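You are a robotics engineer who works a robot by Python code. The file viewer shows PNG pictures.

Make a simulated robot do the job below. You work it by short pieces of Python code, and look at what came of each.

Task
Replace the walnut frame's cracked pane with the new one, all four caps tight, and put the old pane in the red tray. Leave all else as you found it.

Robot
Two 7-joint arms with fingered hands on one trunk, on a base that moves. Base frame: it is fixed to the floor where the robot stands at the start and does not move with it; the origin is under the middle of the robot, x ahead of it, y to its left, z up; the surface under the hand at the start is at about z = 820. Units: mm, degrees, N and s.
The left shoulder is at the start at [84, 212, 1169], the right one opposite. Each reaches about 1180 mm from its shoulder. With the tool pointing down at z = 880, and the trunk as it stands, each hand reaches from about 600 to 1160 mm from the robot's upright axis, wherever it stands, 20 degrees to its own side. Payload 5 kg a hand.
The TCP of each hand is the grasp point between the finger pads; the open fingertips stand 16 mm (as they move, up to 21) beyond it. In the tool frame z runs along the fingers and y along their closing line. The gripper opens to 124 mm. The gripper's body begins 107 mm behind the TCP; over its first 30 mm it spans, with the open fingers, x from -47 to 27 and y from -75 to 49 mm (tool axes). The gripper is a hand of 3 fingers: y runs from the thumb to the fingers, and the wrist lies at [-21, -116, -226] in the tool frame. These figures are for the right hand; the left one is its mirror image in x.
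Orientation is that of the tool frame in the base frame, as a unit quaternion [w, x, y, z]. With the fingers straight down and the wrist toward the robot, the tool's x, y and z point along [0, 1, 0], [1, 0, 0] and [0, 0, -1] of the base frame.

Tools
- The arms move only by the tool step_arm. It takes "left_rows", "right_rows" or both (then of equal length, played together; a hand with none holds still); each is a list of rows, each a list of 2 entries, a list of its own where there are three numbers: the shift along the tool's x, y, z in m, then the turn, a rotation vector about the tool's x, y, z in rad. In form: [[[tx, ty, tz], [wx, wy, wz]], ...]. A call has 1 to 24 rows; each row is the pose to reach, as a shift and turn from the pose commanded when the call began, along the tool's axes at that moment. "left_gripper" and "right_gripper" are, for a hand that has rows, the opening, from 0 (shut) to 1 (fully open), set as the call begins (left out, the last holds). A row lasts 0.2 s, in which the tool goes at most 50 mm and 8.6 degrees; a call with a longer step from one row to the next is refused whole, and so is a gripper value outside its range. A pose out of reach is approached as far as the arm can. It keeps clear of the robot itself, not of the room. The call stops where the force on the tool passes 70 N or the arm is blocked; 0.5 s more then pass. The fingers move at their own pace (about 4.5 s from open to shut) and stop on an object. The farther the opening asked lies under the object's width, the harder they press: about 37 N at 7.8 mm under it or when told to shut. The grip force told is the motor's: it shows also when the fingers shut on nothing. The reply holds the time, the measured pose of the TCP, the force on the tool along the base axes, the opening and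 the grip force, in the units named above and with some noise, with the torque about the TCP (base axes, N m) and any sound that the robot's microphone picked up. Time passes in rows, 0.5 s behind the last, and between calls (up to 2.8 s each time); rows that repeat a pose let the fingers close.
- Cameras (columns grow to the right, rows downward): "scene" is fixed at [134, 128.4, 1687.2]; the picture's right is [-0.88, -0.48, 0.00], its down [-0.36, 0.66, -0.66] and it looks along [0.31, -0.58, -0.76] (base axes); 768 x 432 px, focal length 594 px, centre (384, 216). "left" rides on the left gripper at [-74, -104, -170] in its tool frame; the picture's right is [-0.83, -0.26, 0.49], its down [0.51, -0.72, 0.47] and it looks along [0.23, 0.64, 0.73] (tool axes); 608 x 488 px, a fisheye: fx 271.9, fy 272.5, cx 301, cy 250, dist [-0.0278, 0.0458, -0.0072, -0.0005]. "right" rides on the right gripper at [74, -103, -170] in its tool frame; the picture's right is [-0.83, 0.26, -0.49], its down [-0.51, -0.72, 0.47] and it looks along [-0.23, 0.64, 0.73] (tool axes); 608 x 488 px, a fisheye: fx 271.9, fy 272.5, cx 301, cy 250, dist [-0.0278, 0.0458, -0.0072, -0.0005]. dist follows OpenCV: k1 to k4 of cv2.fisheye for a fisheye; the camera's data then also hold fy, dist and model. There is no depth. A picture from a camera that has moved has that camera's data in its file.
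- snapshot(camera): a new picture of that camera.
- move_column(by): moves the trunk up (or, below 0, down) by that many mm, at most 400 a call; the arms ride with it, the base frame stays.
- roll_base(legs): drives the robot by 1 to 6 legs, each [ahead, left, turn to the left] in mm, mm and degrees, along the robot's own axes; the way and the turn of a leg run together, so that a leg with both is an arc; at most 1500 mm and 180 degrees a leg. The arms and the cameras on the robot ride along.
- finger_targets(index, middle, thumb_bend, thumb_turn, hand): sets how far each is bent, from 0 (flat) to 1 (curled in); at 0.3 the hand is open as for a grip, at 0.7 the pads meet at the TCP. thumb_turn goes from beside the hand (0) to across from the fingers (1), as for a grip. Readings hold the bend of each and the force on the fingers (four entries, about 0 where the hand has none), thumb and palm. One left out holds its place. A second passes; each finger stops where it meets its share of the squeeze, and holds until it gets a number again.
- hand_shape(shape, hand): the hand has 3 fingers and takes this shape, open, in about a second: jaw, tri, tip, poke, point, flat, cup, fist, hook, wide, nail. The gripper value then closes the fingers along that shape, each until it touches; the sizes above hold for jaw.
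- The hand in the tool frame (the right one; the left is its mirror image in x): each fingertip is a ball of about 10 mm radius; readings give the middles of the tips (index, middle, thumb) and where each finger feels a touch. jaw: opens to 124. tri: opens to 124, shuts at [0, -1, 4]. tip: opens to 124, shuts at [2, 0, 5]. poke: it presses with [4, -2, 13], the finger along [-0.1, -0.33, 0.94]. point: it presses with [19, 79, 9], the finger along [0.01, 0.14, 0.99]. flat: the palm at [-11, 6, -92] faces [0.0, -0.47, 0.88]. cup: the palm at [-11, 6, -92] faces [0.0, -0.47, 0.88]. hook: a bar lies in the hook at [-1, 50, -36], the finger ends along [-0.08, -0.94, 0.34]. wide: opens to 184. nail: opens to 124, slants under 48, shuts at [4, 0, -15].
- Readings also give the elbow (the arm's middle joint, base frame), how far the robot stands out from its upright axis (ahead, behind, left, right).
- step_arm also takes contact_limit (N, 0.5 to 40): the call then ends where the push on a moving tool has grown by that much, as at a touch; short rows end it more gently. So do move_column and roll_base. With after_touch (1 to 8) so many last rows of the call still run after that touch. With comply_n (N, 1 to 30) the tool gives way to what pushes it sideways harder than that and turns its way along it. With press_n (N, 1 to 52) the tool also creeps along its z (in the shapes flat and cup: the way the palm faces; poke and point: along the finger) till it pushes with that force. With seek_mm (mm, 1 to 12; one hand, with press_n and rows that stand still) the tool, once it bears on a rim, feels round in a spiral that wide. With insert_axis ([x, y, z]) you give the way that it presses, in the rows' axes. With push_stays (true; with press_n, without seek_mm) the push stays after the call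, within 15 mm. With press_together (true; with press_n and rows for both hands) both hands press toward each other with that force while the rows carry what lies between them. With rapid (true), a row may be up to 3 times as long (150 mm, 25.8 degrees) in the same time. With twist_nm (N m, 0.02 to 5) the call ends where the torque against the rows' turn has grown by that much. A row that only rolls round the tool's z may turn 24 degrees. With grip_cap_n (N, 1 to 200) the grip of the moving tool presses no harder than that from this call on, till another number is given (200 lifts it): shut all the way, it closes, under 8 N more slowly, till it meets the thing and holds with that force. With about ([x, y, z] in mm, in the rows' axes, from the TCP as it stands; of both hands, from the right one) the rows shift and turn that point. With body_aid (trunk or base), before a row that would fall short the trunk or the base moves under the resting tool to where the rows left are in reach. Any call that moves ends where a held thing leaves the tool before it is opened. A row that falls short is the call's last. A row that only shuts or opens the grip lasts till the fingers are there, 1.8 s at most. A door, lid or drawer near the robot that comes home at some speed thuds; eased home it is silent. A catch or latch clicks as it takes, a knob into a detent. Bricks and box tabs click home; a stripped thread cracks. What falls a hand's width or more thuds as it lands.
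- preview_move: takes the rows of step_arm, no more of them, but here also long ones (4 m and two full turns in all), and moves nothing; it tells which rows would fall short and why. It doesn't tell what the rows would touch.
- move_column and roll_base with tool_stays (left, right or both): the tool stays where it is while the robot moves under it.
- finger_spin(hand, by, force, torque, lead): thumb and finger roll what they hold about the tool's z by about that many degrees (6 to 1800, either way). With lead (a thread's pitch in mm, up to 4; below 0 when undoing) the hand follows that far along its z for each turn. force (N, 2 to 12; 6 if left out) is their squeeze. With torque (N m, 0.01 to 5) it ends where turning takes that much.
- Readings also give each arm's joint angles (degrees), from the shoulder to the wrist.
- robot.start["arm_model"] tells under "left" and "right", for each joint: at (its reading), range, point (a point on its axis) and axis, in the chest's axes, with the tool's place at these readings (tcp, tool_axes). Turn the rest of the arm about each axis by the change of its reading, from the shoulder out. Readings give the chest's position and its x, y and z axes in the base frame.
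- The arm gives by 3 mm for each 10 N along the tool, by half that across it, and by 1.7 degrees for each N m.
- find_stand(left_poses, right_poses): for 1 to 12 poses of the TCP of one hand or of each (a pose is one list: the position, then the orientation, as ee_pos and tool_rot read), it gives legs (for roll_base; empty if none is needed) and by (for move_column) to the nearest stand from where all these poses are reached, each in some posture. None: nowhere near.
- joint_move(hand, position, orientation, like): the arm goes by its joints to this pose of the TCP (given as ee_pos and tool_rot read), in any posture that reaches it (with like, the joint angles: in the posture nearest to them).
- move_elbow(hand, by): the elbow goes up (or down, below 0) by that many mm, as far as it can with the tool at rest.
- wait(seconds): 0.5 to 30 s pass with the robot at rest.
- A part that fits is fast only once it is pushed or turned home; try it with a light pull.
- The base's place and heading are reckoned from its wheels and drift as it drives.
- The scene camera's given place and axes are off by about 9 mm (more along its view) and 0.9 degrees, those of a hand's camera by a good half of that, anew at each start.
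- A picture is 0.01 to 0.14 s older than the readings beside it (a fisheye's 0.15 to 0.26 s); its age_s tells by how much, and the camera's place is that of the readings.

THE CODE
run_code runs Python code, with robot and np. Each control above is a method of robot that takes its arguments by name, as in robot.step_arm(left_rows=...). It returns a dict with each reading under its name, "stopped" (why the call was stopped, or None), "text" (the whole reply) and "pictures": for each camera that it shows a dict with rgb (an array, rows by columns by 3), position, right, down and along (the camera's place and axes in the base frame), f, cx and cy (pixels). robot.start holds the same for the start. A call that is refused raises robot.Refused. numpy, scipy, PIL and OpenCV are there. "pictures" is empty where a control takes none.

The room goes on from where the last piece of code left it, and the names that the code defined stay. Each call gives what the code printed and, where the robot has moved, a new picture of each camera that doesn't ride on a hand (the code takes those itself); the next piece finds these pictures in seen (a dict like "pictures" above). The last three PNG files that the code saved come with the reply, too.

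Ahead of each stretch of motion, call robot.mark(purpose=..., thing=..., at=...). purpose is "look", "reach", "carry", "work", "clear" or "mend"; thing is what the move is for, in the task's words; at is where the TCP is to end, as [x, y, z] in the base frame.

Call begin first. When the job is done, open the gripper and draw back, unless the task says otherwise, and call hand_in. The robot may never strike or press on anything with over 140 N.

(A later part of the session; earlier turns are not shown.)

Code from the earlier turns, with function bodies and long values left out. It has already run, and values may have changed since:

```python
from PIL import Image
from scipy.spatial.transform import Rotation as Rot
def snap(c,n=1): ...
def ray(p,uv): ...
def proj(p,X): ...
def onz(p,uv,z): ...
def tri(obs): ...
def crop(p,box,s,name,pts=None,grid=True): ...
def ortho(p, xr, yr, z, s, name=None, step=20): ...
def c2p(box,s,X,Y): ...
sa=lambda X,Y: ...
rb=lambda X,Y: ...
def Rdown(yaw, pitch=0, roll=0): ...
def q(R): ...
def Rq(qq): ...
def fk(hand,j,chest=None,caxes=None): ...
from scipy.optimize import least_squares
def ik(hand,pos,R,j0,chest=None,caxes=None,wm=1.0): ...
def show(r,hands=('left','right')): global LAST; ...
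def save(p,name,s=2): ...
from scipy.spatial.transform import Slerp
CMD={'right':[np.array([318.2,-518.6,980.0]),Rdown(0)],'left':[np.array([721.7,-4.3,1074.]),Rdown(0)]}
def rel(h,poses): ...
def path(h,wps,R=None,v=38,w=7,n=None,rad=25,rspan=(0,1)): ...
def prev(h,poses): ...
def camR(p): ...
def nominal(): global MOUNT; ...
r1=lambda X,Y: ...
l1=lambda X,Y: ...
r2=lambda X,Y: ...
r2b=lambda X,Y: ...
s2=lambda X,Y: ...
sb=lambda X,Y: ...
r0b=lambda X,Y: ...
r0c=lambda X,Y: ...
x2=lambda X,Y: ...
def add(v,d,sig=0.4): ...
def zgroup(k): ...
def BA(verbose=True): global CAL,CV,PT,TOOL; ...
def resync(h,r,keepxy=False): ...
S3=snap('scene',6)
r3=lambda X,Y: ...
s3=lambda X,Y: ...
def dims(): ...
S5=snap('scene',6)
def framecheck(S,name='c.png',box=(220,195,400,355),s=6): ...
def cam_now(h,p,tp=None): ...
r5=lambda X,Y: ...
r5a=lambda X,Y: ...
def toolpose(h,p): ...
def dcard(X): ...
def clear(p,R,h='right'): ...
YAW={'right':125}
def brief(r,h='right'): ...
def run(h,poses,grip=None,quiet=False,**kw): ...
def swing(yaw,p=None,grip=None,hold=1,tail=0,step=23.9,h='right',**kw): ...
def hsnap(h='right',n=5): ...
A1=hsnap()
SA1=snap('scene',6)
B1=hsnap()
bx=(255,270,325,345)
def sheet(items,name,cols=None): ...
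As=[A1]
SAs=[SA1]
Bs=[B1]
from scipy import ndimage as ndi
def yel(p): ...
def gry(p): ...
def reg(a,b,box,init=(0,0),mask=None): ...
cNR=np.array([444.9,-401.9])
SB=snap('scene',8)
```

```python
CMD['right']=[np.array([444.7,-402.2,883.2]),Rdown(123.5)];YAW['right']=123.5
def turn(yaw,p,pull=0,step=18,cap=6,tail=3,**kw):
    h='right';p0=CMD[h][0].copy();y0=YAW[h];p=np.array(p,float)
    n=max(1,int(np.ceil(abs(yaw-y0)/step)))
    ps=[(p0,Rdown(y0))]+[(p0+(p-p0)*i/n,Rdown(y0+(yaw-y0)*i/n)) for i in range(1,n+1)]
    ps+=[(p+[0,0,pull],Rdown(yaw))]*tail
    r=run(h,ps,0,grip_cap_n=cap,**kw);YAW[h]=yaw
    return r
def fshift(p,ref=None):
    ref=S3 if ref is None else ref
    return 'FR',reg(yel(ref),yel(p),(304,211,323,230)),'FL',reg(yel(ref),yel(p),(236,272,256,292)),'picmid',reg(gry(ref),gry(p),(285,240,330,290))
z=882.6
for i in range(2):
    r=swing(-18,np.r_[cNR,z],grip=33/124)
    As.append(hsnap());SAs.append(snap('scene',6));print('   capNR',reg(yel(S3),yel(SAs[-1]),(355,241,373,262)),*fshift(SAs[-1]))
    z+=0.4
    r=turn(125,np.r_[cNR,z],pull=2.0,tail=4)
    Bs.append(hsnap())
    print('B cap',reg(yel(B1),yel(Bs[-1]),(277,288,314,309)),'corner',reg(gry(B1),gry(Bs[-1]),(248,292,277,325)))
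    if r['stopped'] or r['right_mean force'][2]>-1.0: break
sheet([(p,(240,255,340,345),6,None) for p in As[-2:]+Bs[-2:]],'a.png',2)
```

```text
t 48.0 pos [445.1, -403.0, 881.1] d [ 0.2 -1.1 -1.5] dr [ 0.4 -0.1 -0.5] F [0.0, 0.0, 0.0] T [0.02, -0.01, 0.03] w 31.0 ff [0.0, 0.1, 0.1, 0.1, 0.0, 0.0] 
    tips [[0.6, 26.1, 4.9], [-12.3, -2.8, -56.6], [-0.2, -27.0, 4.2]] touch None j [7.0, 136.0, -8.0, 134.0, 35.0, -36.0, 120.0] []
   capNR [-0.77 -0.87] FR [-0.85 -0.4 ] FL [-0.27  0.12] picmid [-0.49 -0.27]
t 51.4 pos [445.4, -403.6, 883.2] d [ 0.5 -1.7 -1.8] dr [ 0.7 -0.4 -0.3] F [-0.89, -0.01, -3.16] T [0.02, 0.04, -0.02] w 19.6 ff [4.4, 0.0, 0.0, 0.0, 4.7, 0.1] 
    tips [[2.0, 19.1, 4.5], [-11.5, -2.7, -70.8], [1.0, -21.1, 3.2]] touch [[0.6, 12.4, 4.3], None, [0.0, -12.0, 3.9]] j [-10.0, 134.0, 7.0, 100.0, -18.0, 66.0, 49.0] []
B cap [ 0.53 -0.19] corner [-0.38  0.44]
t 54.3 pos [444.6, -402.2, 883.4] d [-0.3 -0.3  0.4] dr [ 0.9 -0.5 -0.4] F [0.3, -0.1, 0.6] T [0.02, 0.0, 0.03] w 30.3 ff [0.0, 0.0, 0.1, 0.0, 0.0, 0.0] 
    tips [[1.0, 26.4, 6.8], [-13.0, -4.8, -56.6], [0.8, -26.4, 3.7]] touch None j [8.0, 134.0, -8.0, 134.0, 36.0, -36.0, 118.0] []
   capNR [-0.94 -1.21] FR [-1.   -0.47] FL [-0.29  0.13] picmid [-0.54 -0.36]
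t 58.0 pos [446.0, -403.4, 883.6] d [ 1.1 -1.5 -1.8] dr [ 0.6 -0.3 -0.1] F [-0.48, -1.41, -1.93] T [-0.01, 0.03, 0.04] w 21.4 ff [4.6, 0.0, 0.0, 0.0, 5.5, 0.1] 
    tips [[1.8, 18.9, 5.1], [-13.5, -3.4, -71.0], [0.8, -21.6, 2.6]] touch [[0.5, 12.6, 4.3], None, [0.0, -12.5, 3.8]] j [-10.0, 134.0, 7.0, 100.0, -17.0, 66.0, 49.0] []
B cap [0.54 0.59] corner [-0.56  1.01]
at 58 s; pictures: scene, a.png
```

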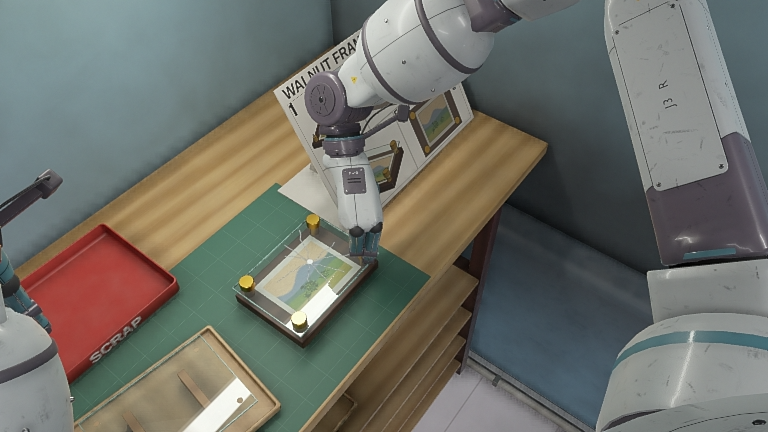

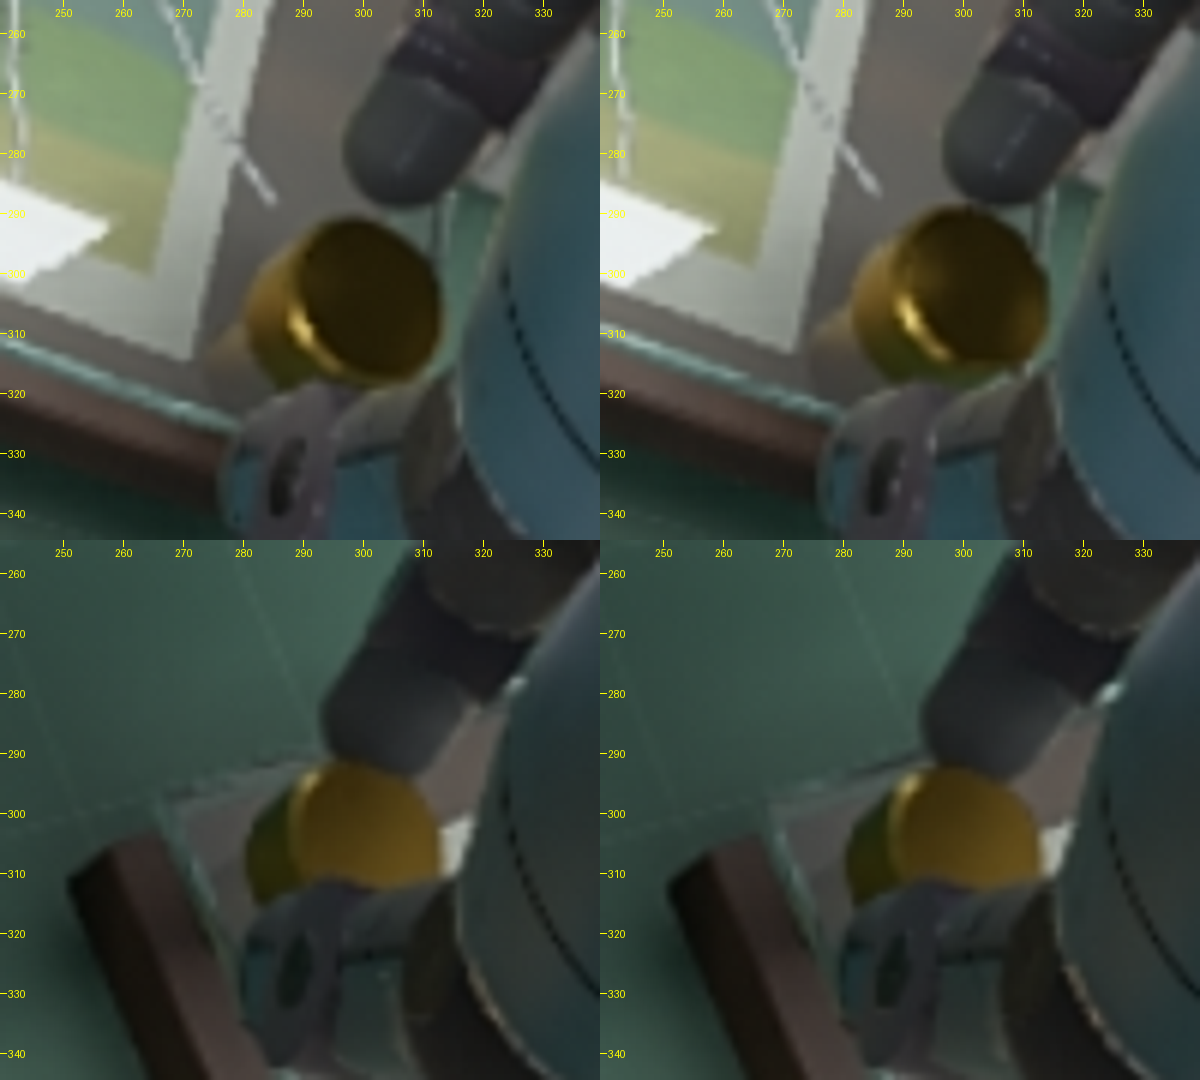

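```python
cNR=np.array([445.2,-402.4]);tot=854
for i in range(4):
    r=swing(-18,np.r_[cNR,z-0.4],grip=33/124,quiet=True)
    As.append(hsnap());SAs.append(snap('scene',6));print('   capNR',reg(yel(S3),yel(SAs[-1]),(355,241,373,262),(-1,-1)),*fshift(SAs[-1]))
    z+=0.3
    r=turn(125,np.r_[cNR,z],pull=2.0,tail=4);tot+=143
    Bs.append(hsnap())
    print(tot,'B cap',reg(yel(B1),yel(Bs[-1]),(277,288,314,309)),'corner',reg(gry(B1),gry(Bs[-1]),(248,292,277,325)))
    if r['stopped'] or r['right_mean force'][2]>-1.0: break
sheet([(p,(240,255,340,345),6,None) for p in As[-2:]+Bs[-2:]],'a.png',2)
```

```text
capNR [-0.69 -0.99] FR [-0.84 -0.38] FL [-0.27  0.11] picmid [-0.48 -0.24]
t 64.3 pos [445.5, -403.1, 883.9] d [ 0.3 -0.7 -1.8] dr [ 0.8 -0.3 -0.4] F [-0.76, -0.81, -3.64] T [0.02, 0.0, -0.05] w 21.8 ff [4.2, 0.1, 0.0, 0.0, 4.8, 0.0] 
    tips [[2.7, 19.8, 4.6], [-11.9, -3.1, -71.4], [1.2, -20.6, 2.6]] touch [[-0.7, 12.0, 4.5], None, [-0.8, -12.2, 3.8]] j [-10.0, 134.0, 7.0, 100.0, -17.0, 66.0, 48.0] []
997 B cap [ 0.8  -0.55] corner [-0.61  0.28]
   capNR [-0.83 -1.19] FR [-0.84 -0.37] FL [-0.27  0.12] picmid [-0.49 -0.24]
t 70.8 pos [445.1, -402.1, 884.7] d [-0.1  0.3 -1.3] dr [ 0.6 -0.3 -0.1] F [-0.44, -0.05, -3.5] T [0.04, 0.03, -0.05] w 20.8 ff [4.6, 0.0, 0.0, 0.0, 4.9, 0.0] 
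    tips [[1.3, 19.5, 4.3], [-13.4, -3.3, -71.3], [0.3, -20.5, 2.4]] touch [[-0.3, 12.2, 4.9], None, [-0.5, -13.5, 3.7]] j [-10.0, 134.0, 7.0, 100.0, -17.0, 66.0, 49.0] []
1140 B cap [ 0.63 -0.09] corner [-0.89  0.67]
   capNR [-0.96 -1.58] FR [-1.01 -0.47] FL [-0.28  0.13] picmid [-0.54 -0.36]
t 77.4 pos [445.3, -402.1, 884.2] d [ 0.1  0.3 -2.1] dr [ 0.5 -0.1 -0.2] F [0.78, 1.39, -3.6] T [0.0, 0.04, 0.03] w 18.2 ff [6.0, 0.1, 0.0, 0.0, 5.5, 0.0] 
    tips [[2.3, 19.0, 5.8], [-11.3, -2.8, -70.2], [0.4, -21.5, 2.4]] touch [[1.7, 11.8, 7.0], None, [0.5, -13.3, 2.5]] j [-10.0, 134.0, 7.0, 100.0, -17.0, 66.0, 49.0] []
1283 B cap [ 0.09 -0.1 ] corner [-1.48  0.93]
   capNR [-1.03 -1.67] FR [-1.   -0.48] FL [-0.28  0.13] picmid [-0.54 -0.35]
t 85.2 pos [445.2, -402.7, 884.6] d [ 0.  -0.3 -2. ] dr [ 0.6 -0.3 -0.2] F [-0.27, -1.58, -3.17] T [0.0, -0.02, -0.02] w 19.2 ff [3.9, 0.1, 0.0, 0.0, 5.0, 0.0] 
    tips [[1.5, 20.5, 4.8], [-12.7, -3.5, -70.9], [0.9, -21.3, 3.7]] touch [[1.7, 12.1, 4.1], None, [1.6, -11.5, 4.6]] j [-10.0, 134.0, 7.0, 99.0, -17.0, 66.0, 49.0] []
1426 B cap [-0.04 -1.  ] corner [-1.82  0.24]
at 85 s; pictures: scene, a.png
```

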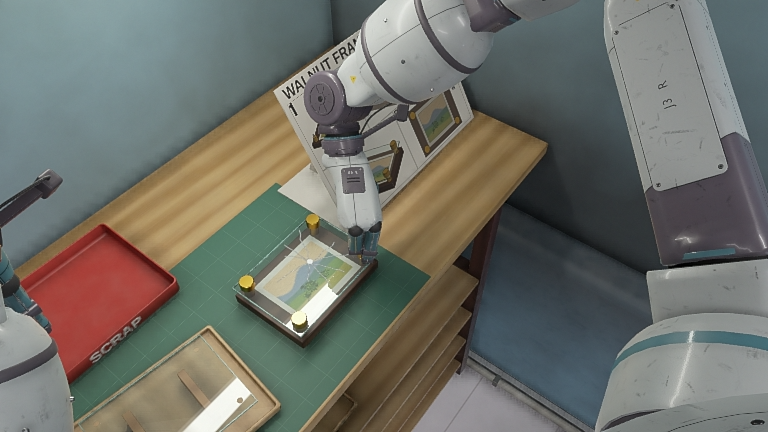

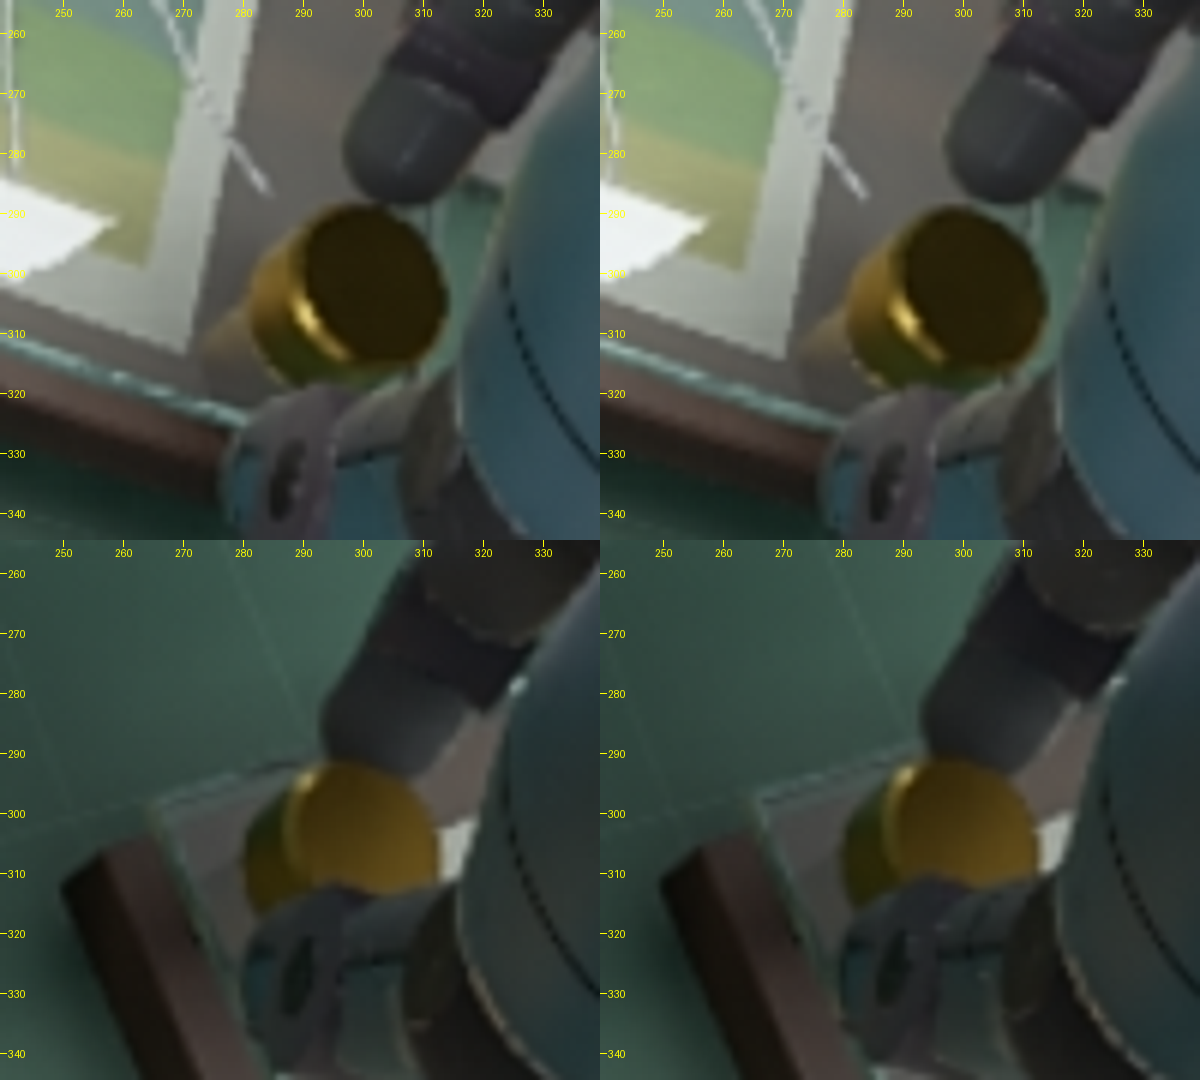

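```python
for i in range(5):
    r=swing(-18,np.r_[cNR,z-0.6],grip=33/124,quiet=True)
    As.append(hsnap());SAs.append(snap('scene',6));print('   capNR',reg(yel(S3),yel(SAs[-1]),(355,241,373,262),(-1,-1.5)),*fshift(SAs[-1]))
    z+=0.25
    r=turn(125,np.r_[cNR,z-0.3],pull=1.8,tail=3);tot+=143
    Bs.append(hsnap())
    print(tot,'B cap',reg(yel(B1),yel(Bs[-1]),(277,288,314,309)),'corner',reg(gry(B1),gry(Bs[-1]),(248,292,277,325),(-1.5,.5)))
    if r['stopped'] or r['right_mean force'][2]>-1.2: break
sheet([(p,(240,255,340,345),6,None) for p in As[-2:]+Bs[-2:]],'a.png',2)
```

```text
capNR [-1.01 -1.92] FR [-1.11 -0.53] FL [-0.28  0.13] picmid [-0.57 -0.4 ]
t 92.1 pos [445.0, -402.4, 886.2] d [-0.2  0.  -0.1] dr [ 0.6 -0.3 -0.3] F [-0.4, -0.19, -0.53] T [0.0, 0.0, 0.0] w 20.4 ff [5.0, 0.0, 0.0, 0.0, 5.0, 0.0] 
    tips [[1.7, 20.2, 5.4], [-12.9, -3.3, -70.7], [1.1, -21.5, 3.2]] touch [[2.1, 12.0, 4.4], None, [0.7, -11.3, 4.1]] j [-10.0, 134.0, 7.0, 100.0, -17.0, 66.0, 49.0] []
1569 B cap [ 1.4 -1.1] corner [-2.72  1.47]
at 92 s; pictures: scene, a.png
```

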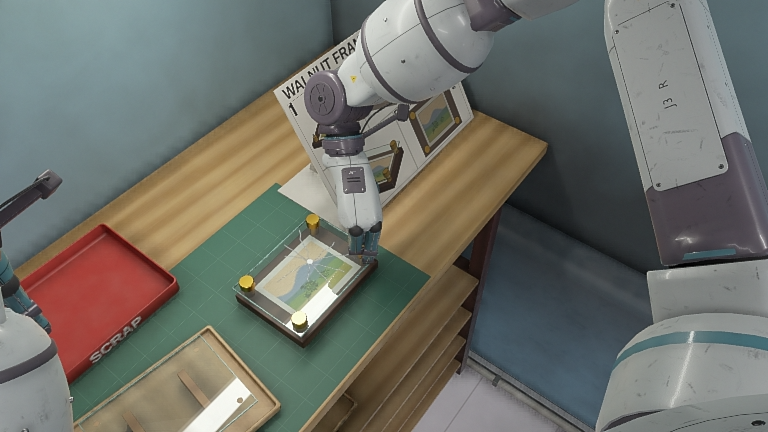

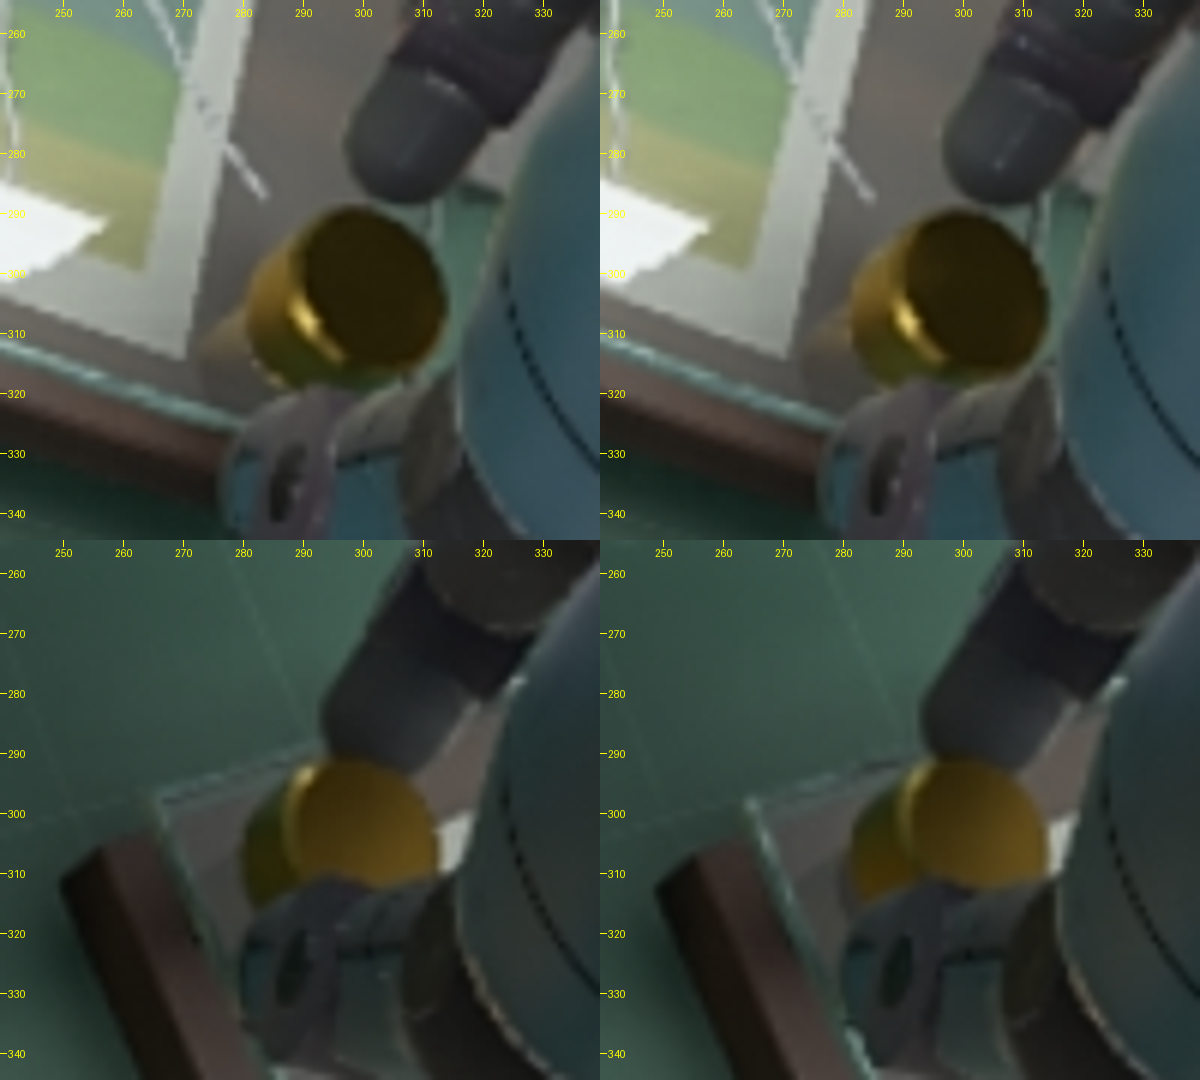

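```python
PARK=[np.array([402,-512.]),np.array([392,-572.]),np.array([382,-632.])]
def go(wps,yaw=None,h='right',grip=None,kw={},**pk):
    yaw=YAW[h] if yaw is None else yaw
    r=run(h,path(h,wps,Rdown(yaw),**pk),grip,**kw);YAW[h]=yaw;return r
def touch(zend,h='right',lim=1.5,step=1.5,**kw):
    p0,R=CMD[h];p0=p0.copy()
    ps=[(np.r_[p0[:2],z],R) for z in np.arange(p0[2]-step,zend-1e-6,-step)]
    r=run(h,ps,contact_limit=lim,**kw)
    if r['stopped']: CMD[h][0][2]=r[h+'_ee_pos'][2]-0.3
    return r
robot.mark(purpose='carry',thing='near right cap',at=[402,-512,837])
r=go([np.r_[cNR,918],np.r_[PARK[0],905],np.r_[PARK[0],844]],yaw=70,v=24,rad=18,rspan=(0.1,0.9))
r=touch(831)
C1=hsnap();SC=snap('scene',8)
sheet([(C1,(240,255,340,345),6,None),(SC,(345,235,385,275),14,None)],'a.png',2)
save(C1,'b.png')
```

```text
t 95.3 pos [401.1, -511.0, 841.6] d [-0.9  1.  -2.4] dr [ 0.6 -0.1 -0.1] F [0.2, 1.1, -0.2] T [-0.01, 0.01, 0.01] w 17.6 ff [5.2, 0.0, 0.1, 0.0, 4.9, 0.0] 
    tips [[1.4, 18.9, 4.6], [-12.9, -3.3, -70.7], [0.4, -21.0, 4.3]] touch [[0.9, 12.1, 5.2], None, [-2.9, -11.7, 4.4]] j [9.0, 121.0, -19.0, 105.0, -7.0, 41.0, 71.0] []
t 97.0 pos [400.2, -512.3, 837.5] d [-1.8 -0.3  5.5] dr [ 0.6  0.  -0.1] F [0.6, -0.4, -0.4] T [-0.01, -0.02, -0.02] w 18.8 ff [3.0, 0.0, 0.0, 0.0, 2.8, 0.1] 
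    tips [[1.4, 18.9, 4.6], [-12.0, -4.7, -66.3], [0.4, -21.0, 4.3]] touch [[0.1, 11.5, 4.6], None, [-2.7, -11.8, 3.3]] j [9.0, 121.0, -19.0, 105.0, -7.0, 41.0, 71.0] ["stopped in row 6 (right hand): the force on the tool changed by as much as was asked; the commanded pose now lies on the row's line, as far along as the tool got"]
at 97 s; pictures: scene, a.png, b.png
```

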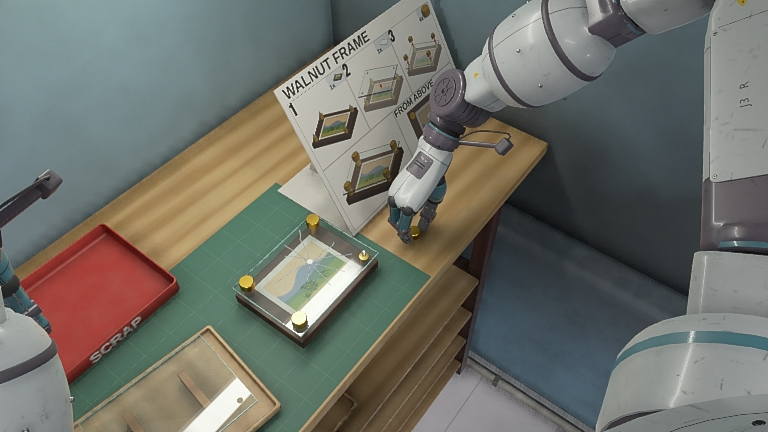

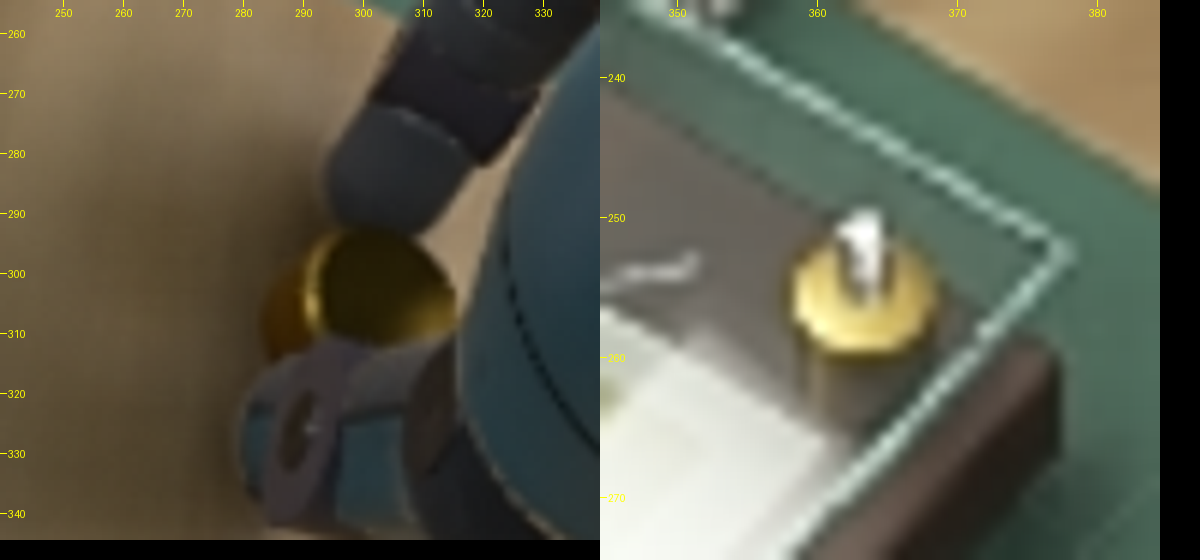

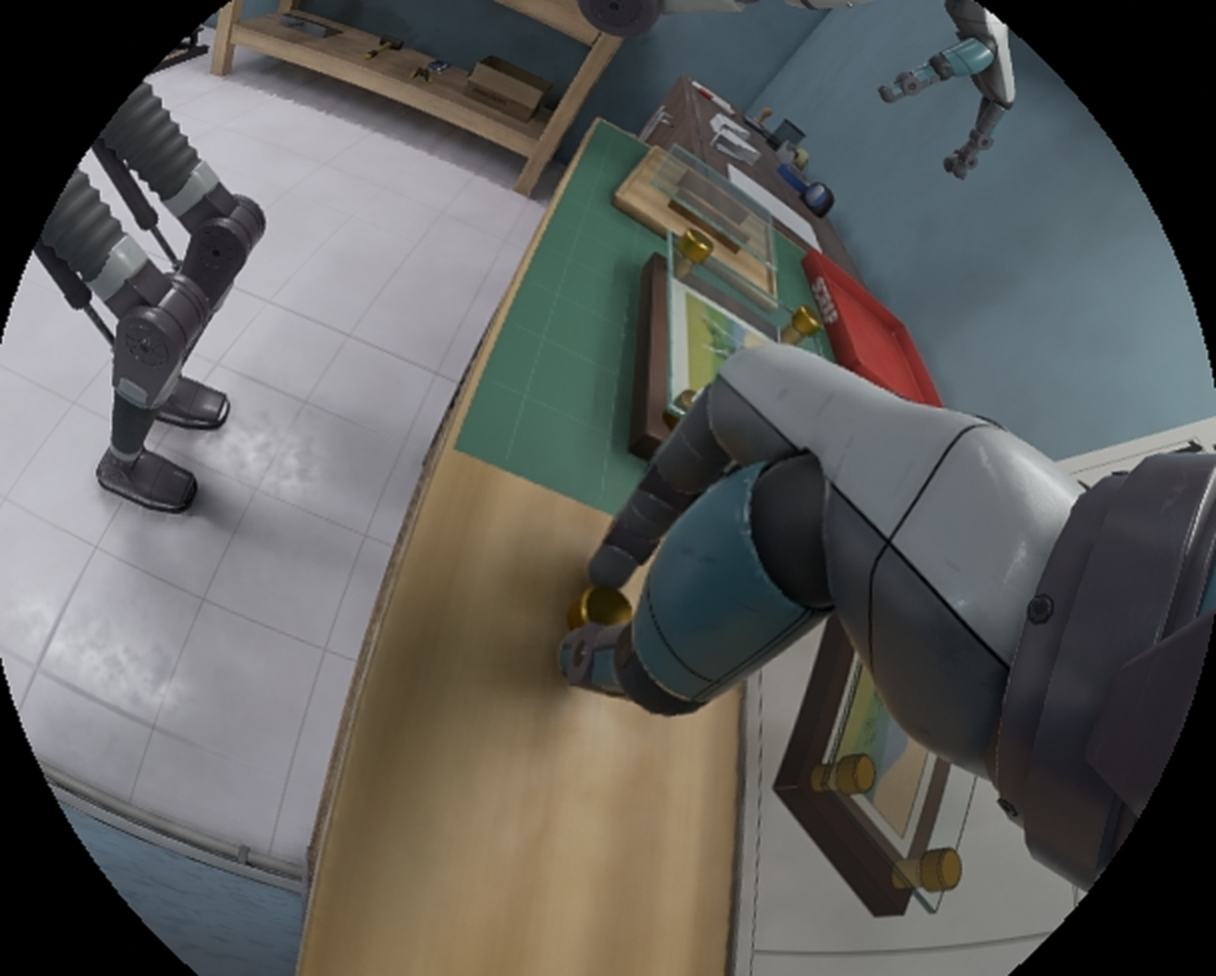

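```python
cen=np.mean([PT['cap'+k] for k in ['NL','NR','FL','FR']],0);dg=(PT['capNL']-cen)[:2];dg/=np.linalg.norm(dg);print(cen,dg)
for sh in [dg*0,dg*30,dg*45,dg*60,np.array([-35,30]),np.array([-50,45])]:
    p=np.r_[PT['capFR'][:2]+[1.5,0]+sh,882]
    print(np.round(sh),[(y,clear(p,Rdown(y))[1]) for y in range(-60,131,15)])
wt={'FR':tri([(CV['S'],sb(846,128)),(CV['L1'],l1(840,756)),(CV['R2'],r2b(793,520))]),'NR':tri([(CV['R0'],r0b(45,1100)),(CV['R2'],r2b(213,477))])}
print(wt)
a=wt['FR'][0][:2];b=onz(CV['R2'],r2b(213,477),wt['FR'][0][2])[:2];n=np.array([(b-a)[1],-(b-a)[0]]);n/=np.linalg.norm(n)
print(b,[ (PT['paneFL'][:2]+dg*s-a)@n for s in (0,30,45,60)])
```

```text
[ 513.44 -329.72  876.63] [-0.43  0.9 ]
[-0.  0.] [(-60, -7), (-45, -5), (-30, -1), (-15, 5), (0, 11), (15, 18), (30, 18), (45, 8), (60, -2), (75, -13), (90, -16), (105, -18), (120, -32)]
[-13.  27.] [(-60, 8), (-45, 15), (-30, 25), (-15, 32), (0, 38), (15, 45), (30, 43), (45, 32), (60, 20), (75, 9), (90, 2), (105, -3), (120, -22)]
[-19.  41.] [(-60, 20), (-45, 27), (-30, 36), (-15, 46), (0, 52), (15, 58), (30, 57), (45, 45), (60, 33), (75, 23), (90, 16), (105, 4), (120, -15)]
[-26.  54.] [(-60, 33), (-45, 39), (-30, 48), (-15, 58), (0, 66), (15, 72), (30, 71), (45, 59), (60, 47), (75, 37), (90, 31), (105, 11), (120, -5)]
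[-35  30] [(-60, 10), (-45, 14), (-30, 22), (-15, 32), (0, 43), (15, 50), (30, 57), (45, 48), (60, 36), (75, 25), (90, 15), (105, 9), (120, -4)]
[-50  45] [(-60, 28), (-45, 31), (-30, 37), (-15, 46), (0, 56), (15, 67), (30, 75), (45, 67), (60, 55), (75, 44), (90, 34), (105, 28), (120, 11)]
{'FR': (array([ 610.19, -180.13,  836.1 ]), [array([-0.7, -0.4]), array([0.2, 0.6]), array([-0.2,  0.4])]), 'NR': (array([ 440.39, -102.64,  811.17]), [array([-0.1, -0.2]), array([0. , 0.2])])}
[ 430.7  -127.18] [np.float64(-62.833065577133866), np.float64(-40.44462510438139), np.float64(-29.250404868005116), np.float64(-18.05618463162888)]
at 97 s; pictures: none, as the robot has not moved
```

```python
def Rz2(t): c,s=np.cos(np.radians(t)),np.sin(np.radians(t)); return np.array([[c,-s],[s,c]])
def W_(pose,loc): 
    loc=np.asarray(loc,float); return np.concatenate([loc[...,:2]@Rz2(pose[2]).T+np.array(pose[:2]),loc[...,2:]],-1)
ZPIC=842.7
def rectpts(a,b,z,n=24,m=3):
    P_=[];N=[]
    for t in np.linspace(-1,1,n):
        for s in (-1,1):
            P_.append([s*a,t*(b-m),z]);N.append([s,0,0]);P_.append([t*(a-m),s*b,z]);N.append([0,s,0])
    return np.array(P_),np.array(N,float)
def edgeobs(cam,pose,P_,N,rng=2.5,thr=12,pol=-1,img=None,vis=None):
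    g=ndi.gaussian_filter(cam['rgb'][...,1].astype(float) if img is None else img,0.6)
    uv=proj(cam,W_(pose,P_));T=np.cross(N,[0,0,1]);tt=proj(cam,W_(pose,P_+T))-uv;nn=np.c_[tt[:,1],-tt[:,0]];nn/=np.linalg.norm(nn,axis=1)[:,None]
    nn*=np.sign(((proj(cam,W_(pose,P_+N))-uv)*nn).sum(1))[:,None]
    s=np.arange(-rng,rng+.01,0.05);out=[]
    for i in range(len(uv)):
        if not(4<uv[i,0]<g.shape[1]-4 and 4<uv[i,1]<g.shape[0]-4): continue
        if vis is not None and not vis[int(uv[i,1]),int(uv[i,0])]: continue
        f=lambda o:ndi.map_coordinates(g,[uv[i,1]+(s+o)*nn[i,1],uv[i,0]+(s+o)*nn[i,0]],order=3,prefilter=False)
        d=pol*(f(.7)-f(-.7));k=d.argmax()
        if d[k]>thr and 0<k<len(s)-1: out.append((i,uv[i]+s[k]*nn[i],nn[i]))
    return out
PICD=[58.55,70.9]
def fitframe(cam,pose,free=False,rngs=(3,1.5),name=None,box=None):
    pose=np.array(pose,float);ab=np.array(PICD)
    for rng in rngs:
        P_,N=rectpts(*ab,ZPIC);o=edgeobs(cam,pose,P_,N,rng);I=[x[0] for x in o];U=np.array([x[1] for x in o]);NN=np.array([x[2] for x in o])
        def f(x):
            Q=rectpts(*(x[3:5] if free else ab),ZPIC)[0][I];return ((proj(cam,W_(x[:3],Q))-U)*NN).sum(1)
        s=least_squares(f,np.r_[pose,ab] if free else pose,loss='cauchy',f_scale=0.2);pose=s.x[:3]
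        if free: ab=s.x[3:5]
    return s.x,int((np.abs(s.fun)<0.4).sum()),len(o)
FR0=np.array([513.2,-329.9,-9.45])
for v in ['S','R0','R1','R2','R3','R5']: print(v,fitframe(CV[v],FR0,True))
def scam(p): return dict(CV['S'],rgb=p['rgb'])
fS0=fitframe(CV['S'],FR0)[0];f1=fitframe(scam(SC),FR0);print(fS0,f1)
FP0=np.array([513.44,-329.72,-9.33])
FP=FP0+f1[0]-fS0
LOC={'NL':[-56.6,81.65],'NR':[-56.6,-81.65],'FL':[56.6,81.65],'FR':[56.6,-81.65]}
for k in LOC: print(k,W_(FP0,LOC[k]),W_(FP,LOC[k]))
cNL=W_(FP,LOC['NL'])
p0=CMD['right'][0].copy()
prev('right',[(np.r_[p0[:2],915],Rdown(60)),(np.r_[cNL,915],Rdown(-18)),(np.r_[cNL,882],Rdown(-18))]+[(np.r_[cNL,882],Rdown(y)) for y in (20,60,100,125)])
```

```text
S (array([ 485.08, -324.74,   -9.54,   87.91,   71.16]), 72, 72)
R0 (array([ 513.28, -329.88,   -9.42,   59.01,   70.96]), 87, 88)
R1 (array([ 512.5 , -329.89,   -9.34,   59.8 ,   70.99]), 89, 89)
R2 (array([ 513.8 , -329.75,   -9.33,   58.96,   71.05]), 72, 82)
R3 (array([ 513.38, -329.9 ,   -9.31,   58.71,   70.84]), 64, 66)
R5 (array([ 513.48, -330.44,   -9.28,   59.05,   70.62]), 47, 49)
[ 514.03 -329.59   -9.45] (array([ 515.19, -330.13,   -8.7 ]), 65, 68)
NL [ 470.83 -239.97] [ 470.81 -241.08]
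NR [ 444.35 -401.11] [ 446.45 -402.55]
FL [ 582.53 -258.33] [ 582.75 -257.97]
FR [ 556.05 -419.47] [ 558.38 -419.44]
every row is in reach
right fingertips at the last pose, as now bent (base frame): [[459.0, -227.0, 879.0], [483.0, -238.0, 950.0], [483.0, -259.0, 880.0]]
at 97 s; pictures: scene
```

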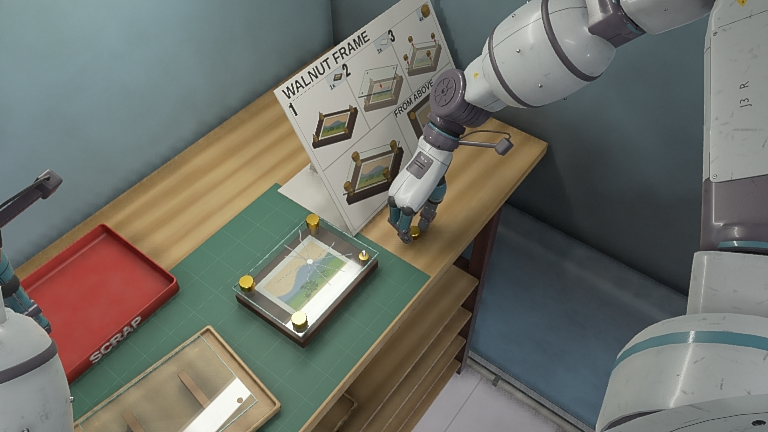

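```python
PICD=[58.9,70.9];fS0=fitframe(CV['S'],FR0)[0]
def path(h,wps,R=None,v=38,w=7,n=None,rad=25,rspan=(0,1),lin=0.15,hold=0):
    p0,Ra=CMD[h]; R=Ra if R is None else R
    pts=[p0]+[np.array(x,float) for x in wps]
    dense=[pts[0]]
    for i in range(1,len(pts)-1):
        a,b,c=pts[i-1],pts[i],pts[i+1]
        la=np.linalg.norm(b-a);lc=np.linalg.norm(c-b)
        s=b+(a-b)/la*min(rad,la/2);e=b+(c-b)/lc*min(rad,lc/2)
        for t in np.linspace(0,1,12): dense.append((1-t)**2*s+2*t*(1-t)*b+t*t*e)
    dense.append(pts[-1]);dense=np.array(dense)
    s=np.r_[0,np.cumsum(np.linalg.norm(np.diff(dense,axis=0),axis=1)+1e-9)];L=s[-1]
    ang=np.degrees(Rot.from_matrix(Ra.T@R).magnitude());pk=lin+1.5*(1-lin)
    if n is None: n=int(min(24-hold,max(2,np.ceil(pk*L/v),np.ceil(pk*ang/w/(rspan[1]-rspan[0])))))
    t=np.arange(1,n+1)/n; u=lin*t+(1-lin)*(3*t*t-2*t**3)
    sl=Slerp([0,1],Rot.from_matrix([Ra,R]))
    return [(p0.copy(),Ra)]*hold+[(np.array([np.interp(x*L,s,dense[:,k]) for k in range(3)]),sl(np.clip((x-rspan[0])/(rspan[1]-rspan[0]),0,1)).as_matrix()) for x in u]
def fixcmd(h,dp=(0,0,0),dr=(0,0,0)):
    CMD[h]=[CMD[h][0]+np.array(dp),Rot.from_rotvec(np.radians(dr)).as_matrix()@CMD[h][1]]
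fixcmd('right',(-0.7,0,0),(0.5,-0.2,-0.2))
PARKED=[CMD['right'][0].copy()]
robot.mark(purpose='reach',thing='near left cap',at=[float(cNL[0]),float(cNL[1]),882])
r=go([np.r_[p0[:2],925],np.r_[cNL,925],np.r_[cNL,882.5]],yaw=-18,grip=38/124,hold=1,w=8,rspan=(0.08,0.95))
A=hsnap();SA=snap('scene',6)
def relfit(p,pose,h='right'):
    c=cam_now(h,p,p['cmd']);return fitframe(c,pose)
fp=relfit(A,FP);print(fp,W_(fp[0],LOC['NL']))
sheet([(A,(240,255,340,345),6,[proj(cam_now('right',A,A['cmd']),np.r_[cNL,877])]),(SA,(280,200,440,345),4,None)],'a.png',2)
```

```text
t 102.3 pos [471.0, -240.8, 882.1] d [ 0.2  0.3 -0.4] dr [-0.2  0.   0.2] F [-0.3, -0.4, -0.6] T [0.0, 0.01, 0.0] w 36.6 ff [0.1, 0.0, 0.0, 0.0, 0.1, 0.0] 
    tips [[1.2, 29.6, 4.7], [-13.3, -4.1, -57.3], [0.5, -30.0, 4.1]] touch None j [-14.0, 135.0, 27.0, 135.0, 49.0, -59.0, 117.0] []
(array([ 513.86, -330.99,   -9.01]), 31, 37) [ 470.75 -241.48]
at 102 s; pictures: scene, a.png
```

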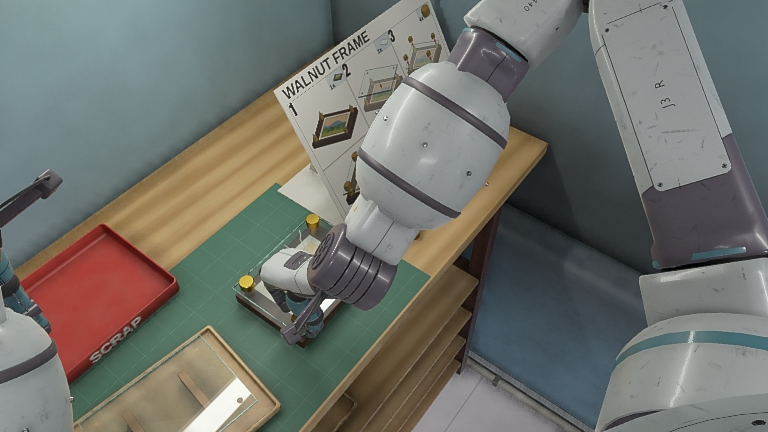

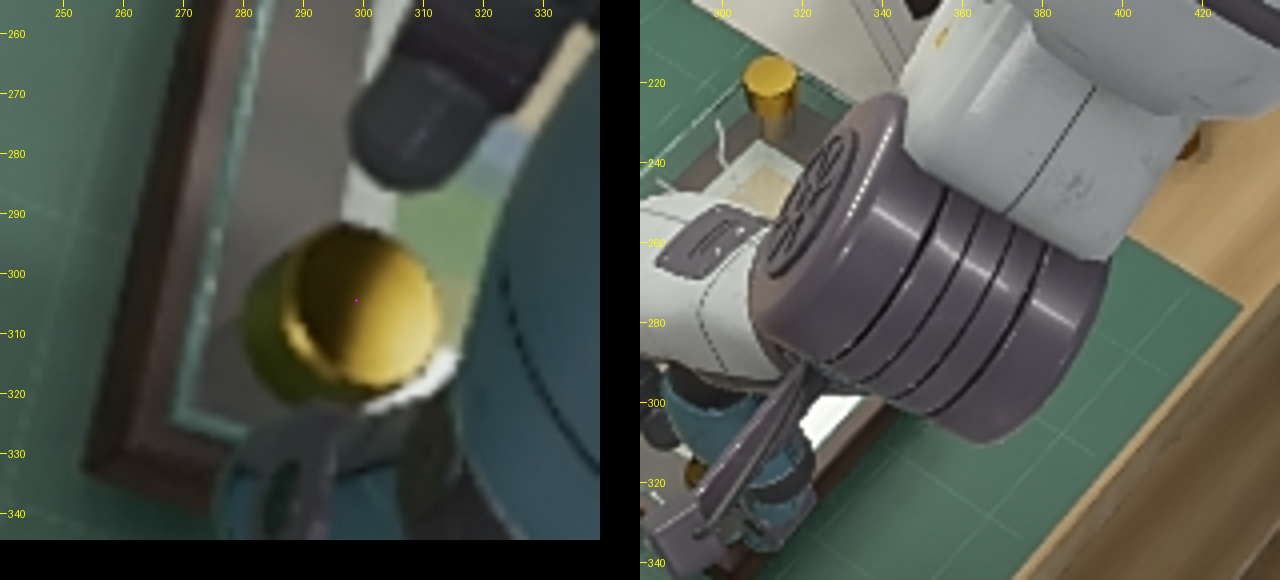

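```python
robot.mark(purpose='work',thing='near left cap',at=[float(cNL[0]),float(cNL[1]),882])
cNL=np.array([470.7,-241.4])
r=turn(120,np.r_[cNL,882.4],cap=9,tail=0)
SB=snap('scene',6);print(fshift(SB,SC))
if not r['stopped'] and r['right_gripper_width']>12:
    robot.mark(purpose='work',thing='walnut frame (slide it clear of the card)',at=[float(x) for x in np.r_[cNL+dg*43,882.4]])
    r=go([np.r_[cNL+dg*43,882.4]],grip=0,n=9,kw=dict(grip_cap_n=14))
B=hsnap();SB=snap('scene',6)
save(B,'a.png');framecheck(SB,box=(200,200,400,380),s=5)
```

```text
t 105.4 pos [470.5, -240.8, 882.2] d [-0.2  0.6 -0.2] dr [ 0.1  0.  -0.1] F [-2.0, 0.6, -0.9] T [0.03, 0.02, -0.03] w 18.0 ff [8.8, 0.0, 0.1, 0.1, 8.1, 0.0] 
    tips [[3.2, 19.7, 6.1], [-12.8, -3.3, -71.3], [1.3, -20.5, 2.7]] touch [[1.0, 11.7, 6.9], None, [0.3, -12.1, 4.0]] j [-19.0, 138.0, 25.0, 105.0, -19.0, 56.0, 69.0] []
('FR', array([-0.06, -0.01]), 'FL', array([-0.43, -0.31]), 'picmid', array([0.52, 0.22]))
t 107.4 pos [452.4, -204.5, 881.5] d [ 0.1 -2.  -0.9] dr [-0.1  0.1 -0.3] F [3.6, -5.1, 2.1] T [-0.01, -0.06, -0.03] w 17.5 ff [9.3, 0.1, 0.0, 0.0, 16.2, 0.0] 
    tips [[2.7, 16.2, 4.9], [-12.7, -2.9, -71.3], [1.5, -23.4, 4.0]] touch [[1.4, 9.0, 5.2], None, [-0.8, -15.0, 4.4]] j [-22.0, 136.0, 32.0, 109.0, -26.0, 53.0, 78.0] []
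at 107 s; pictures: scene, a.png, c.png
```

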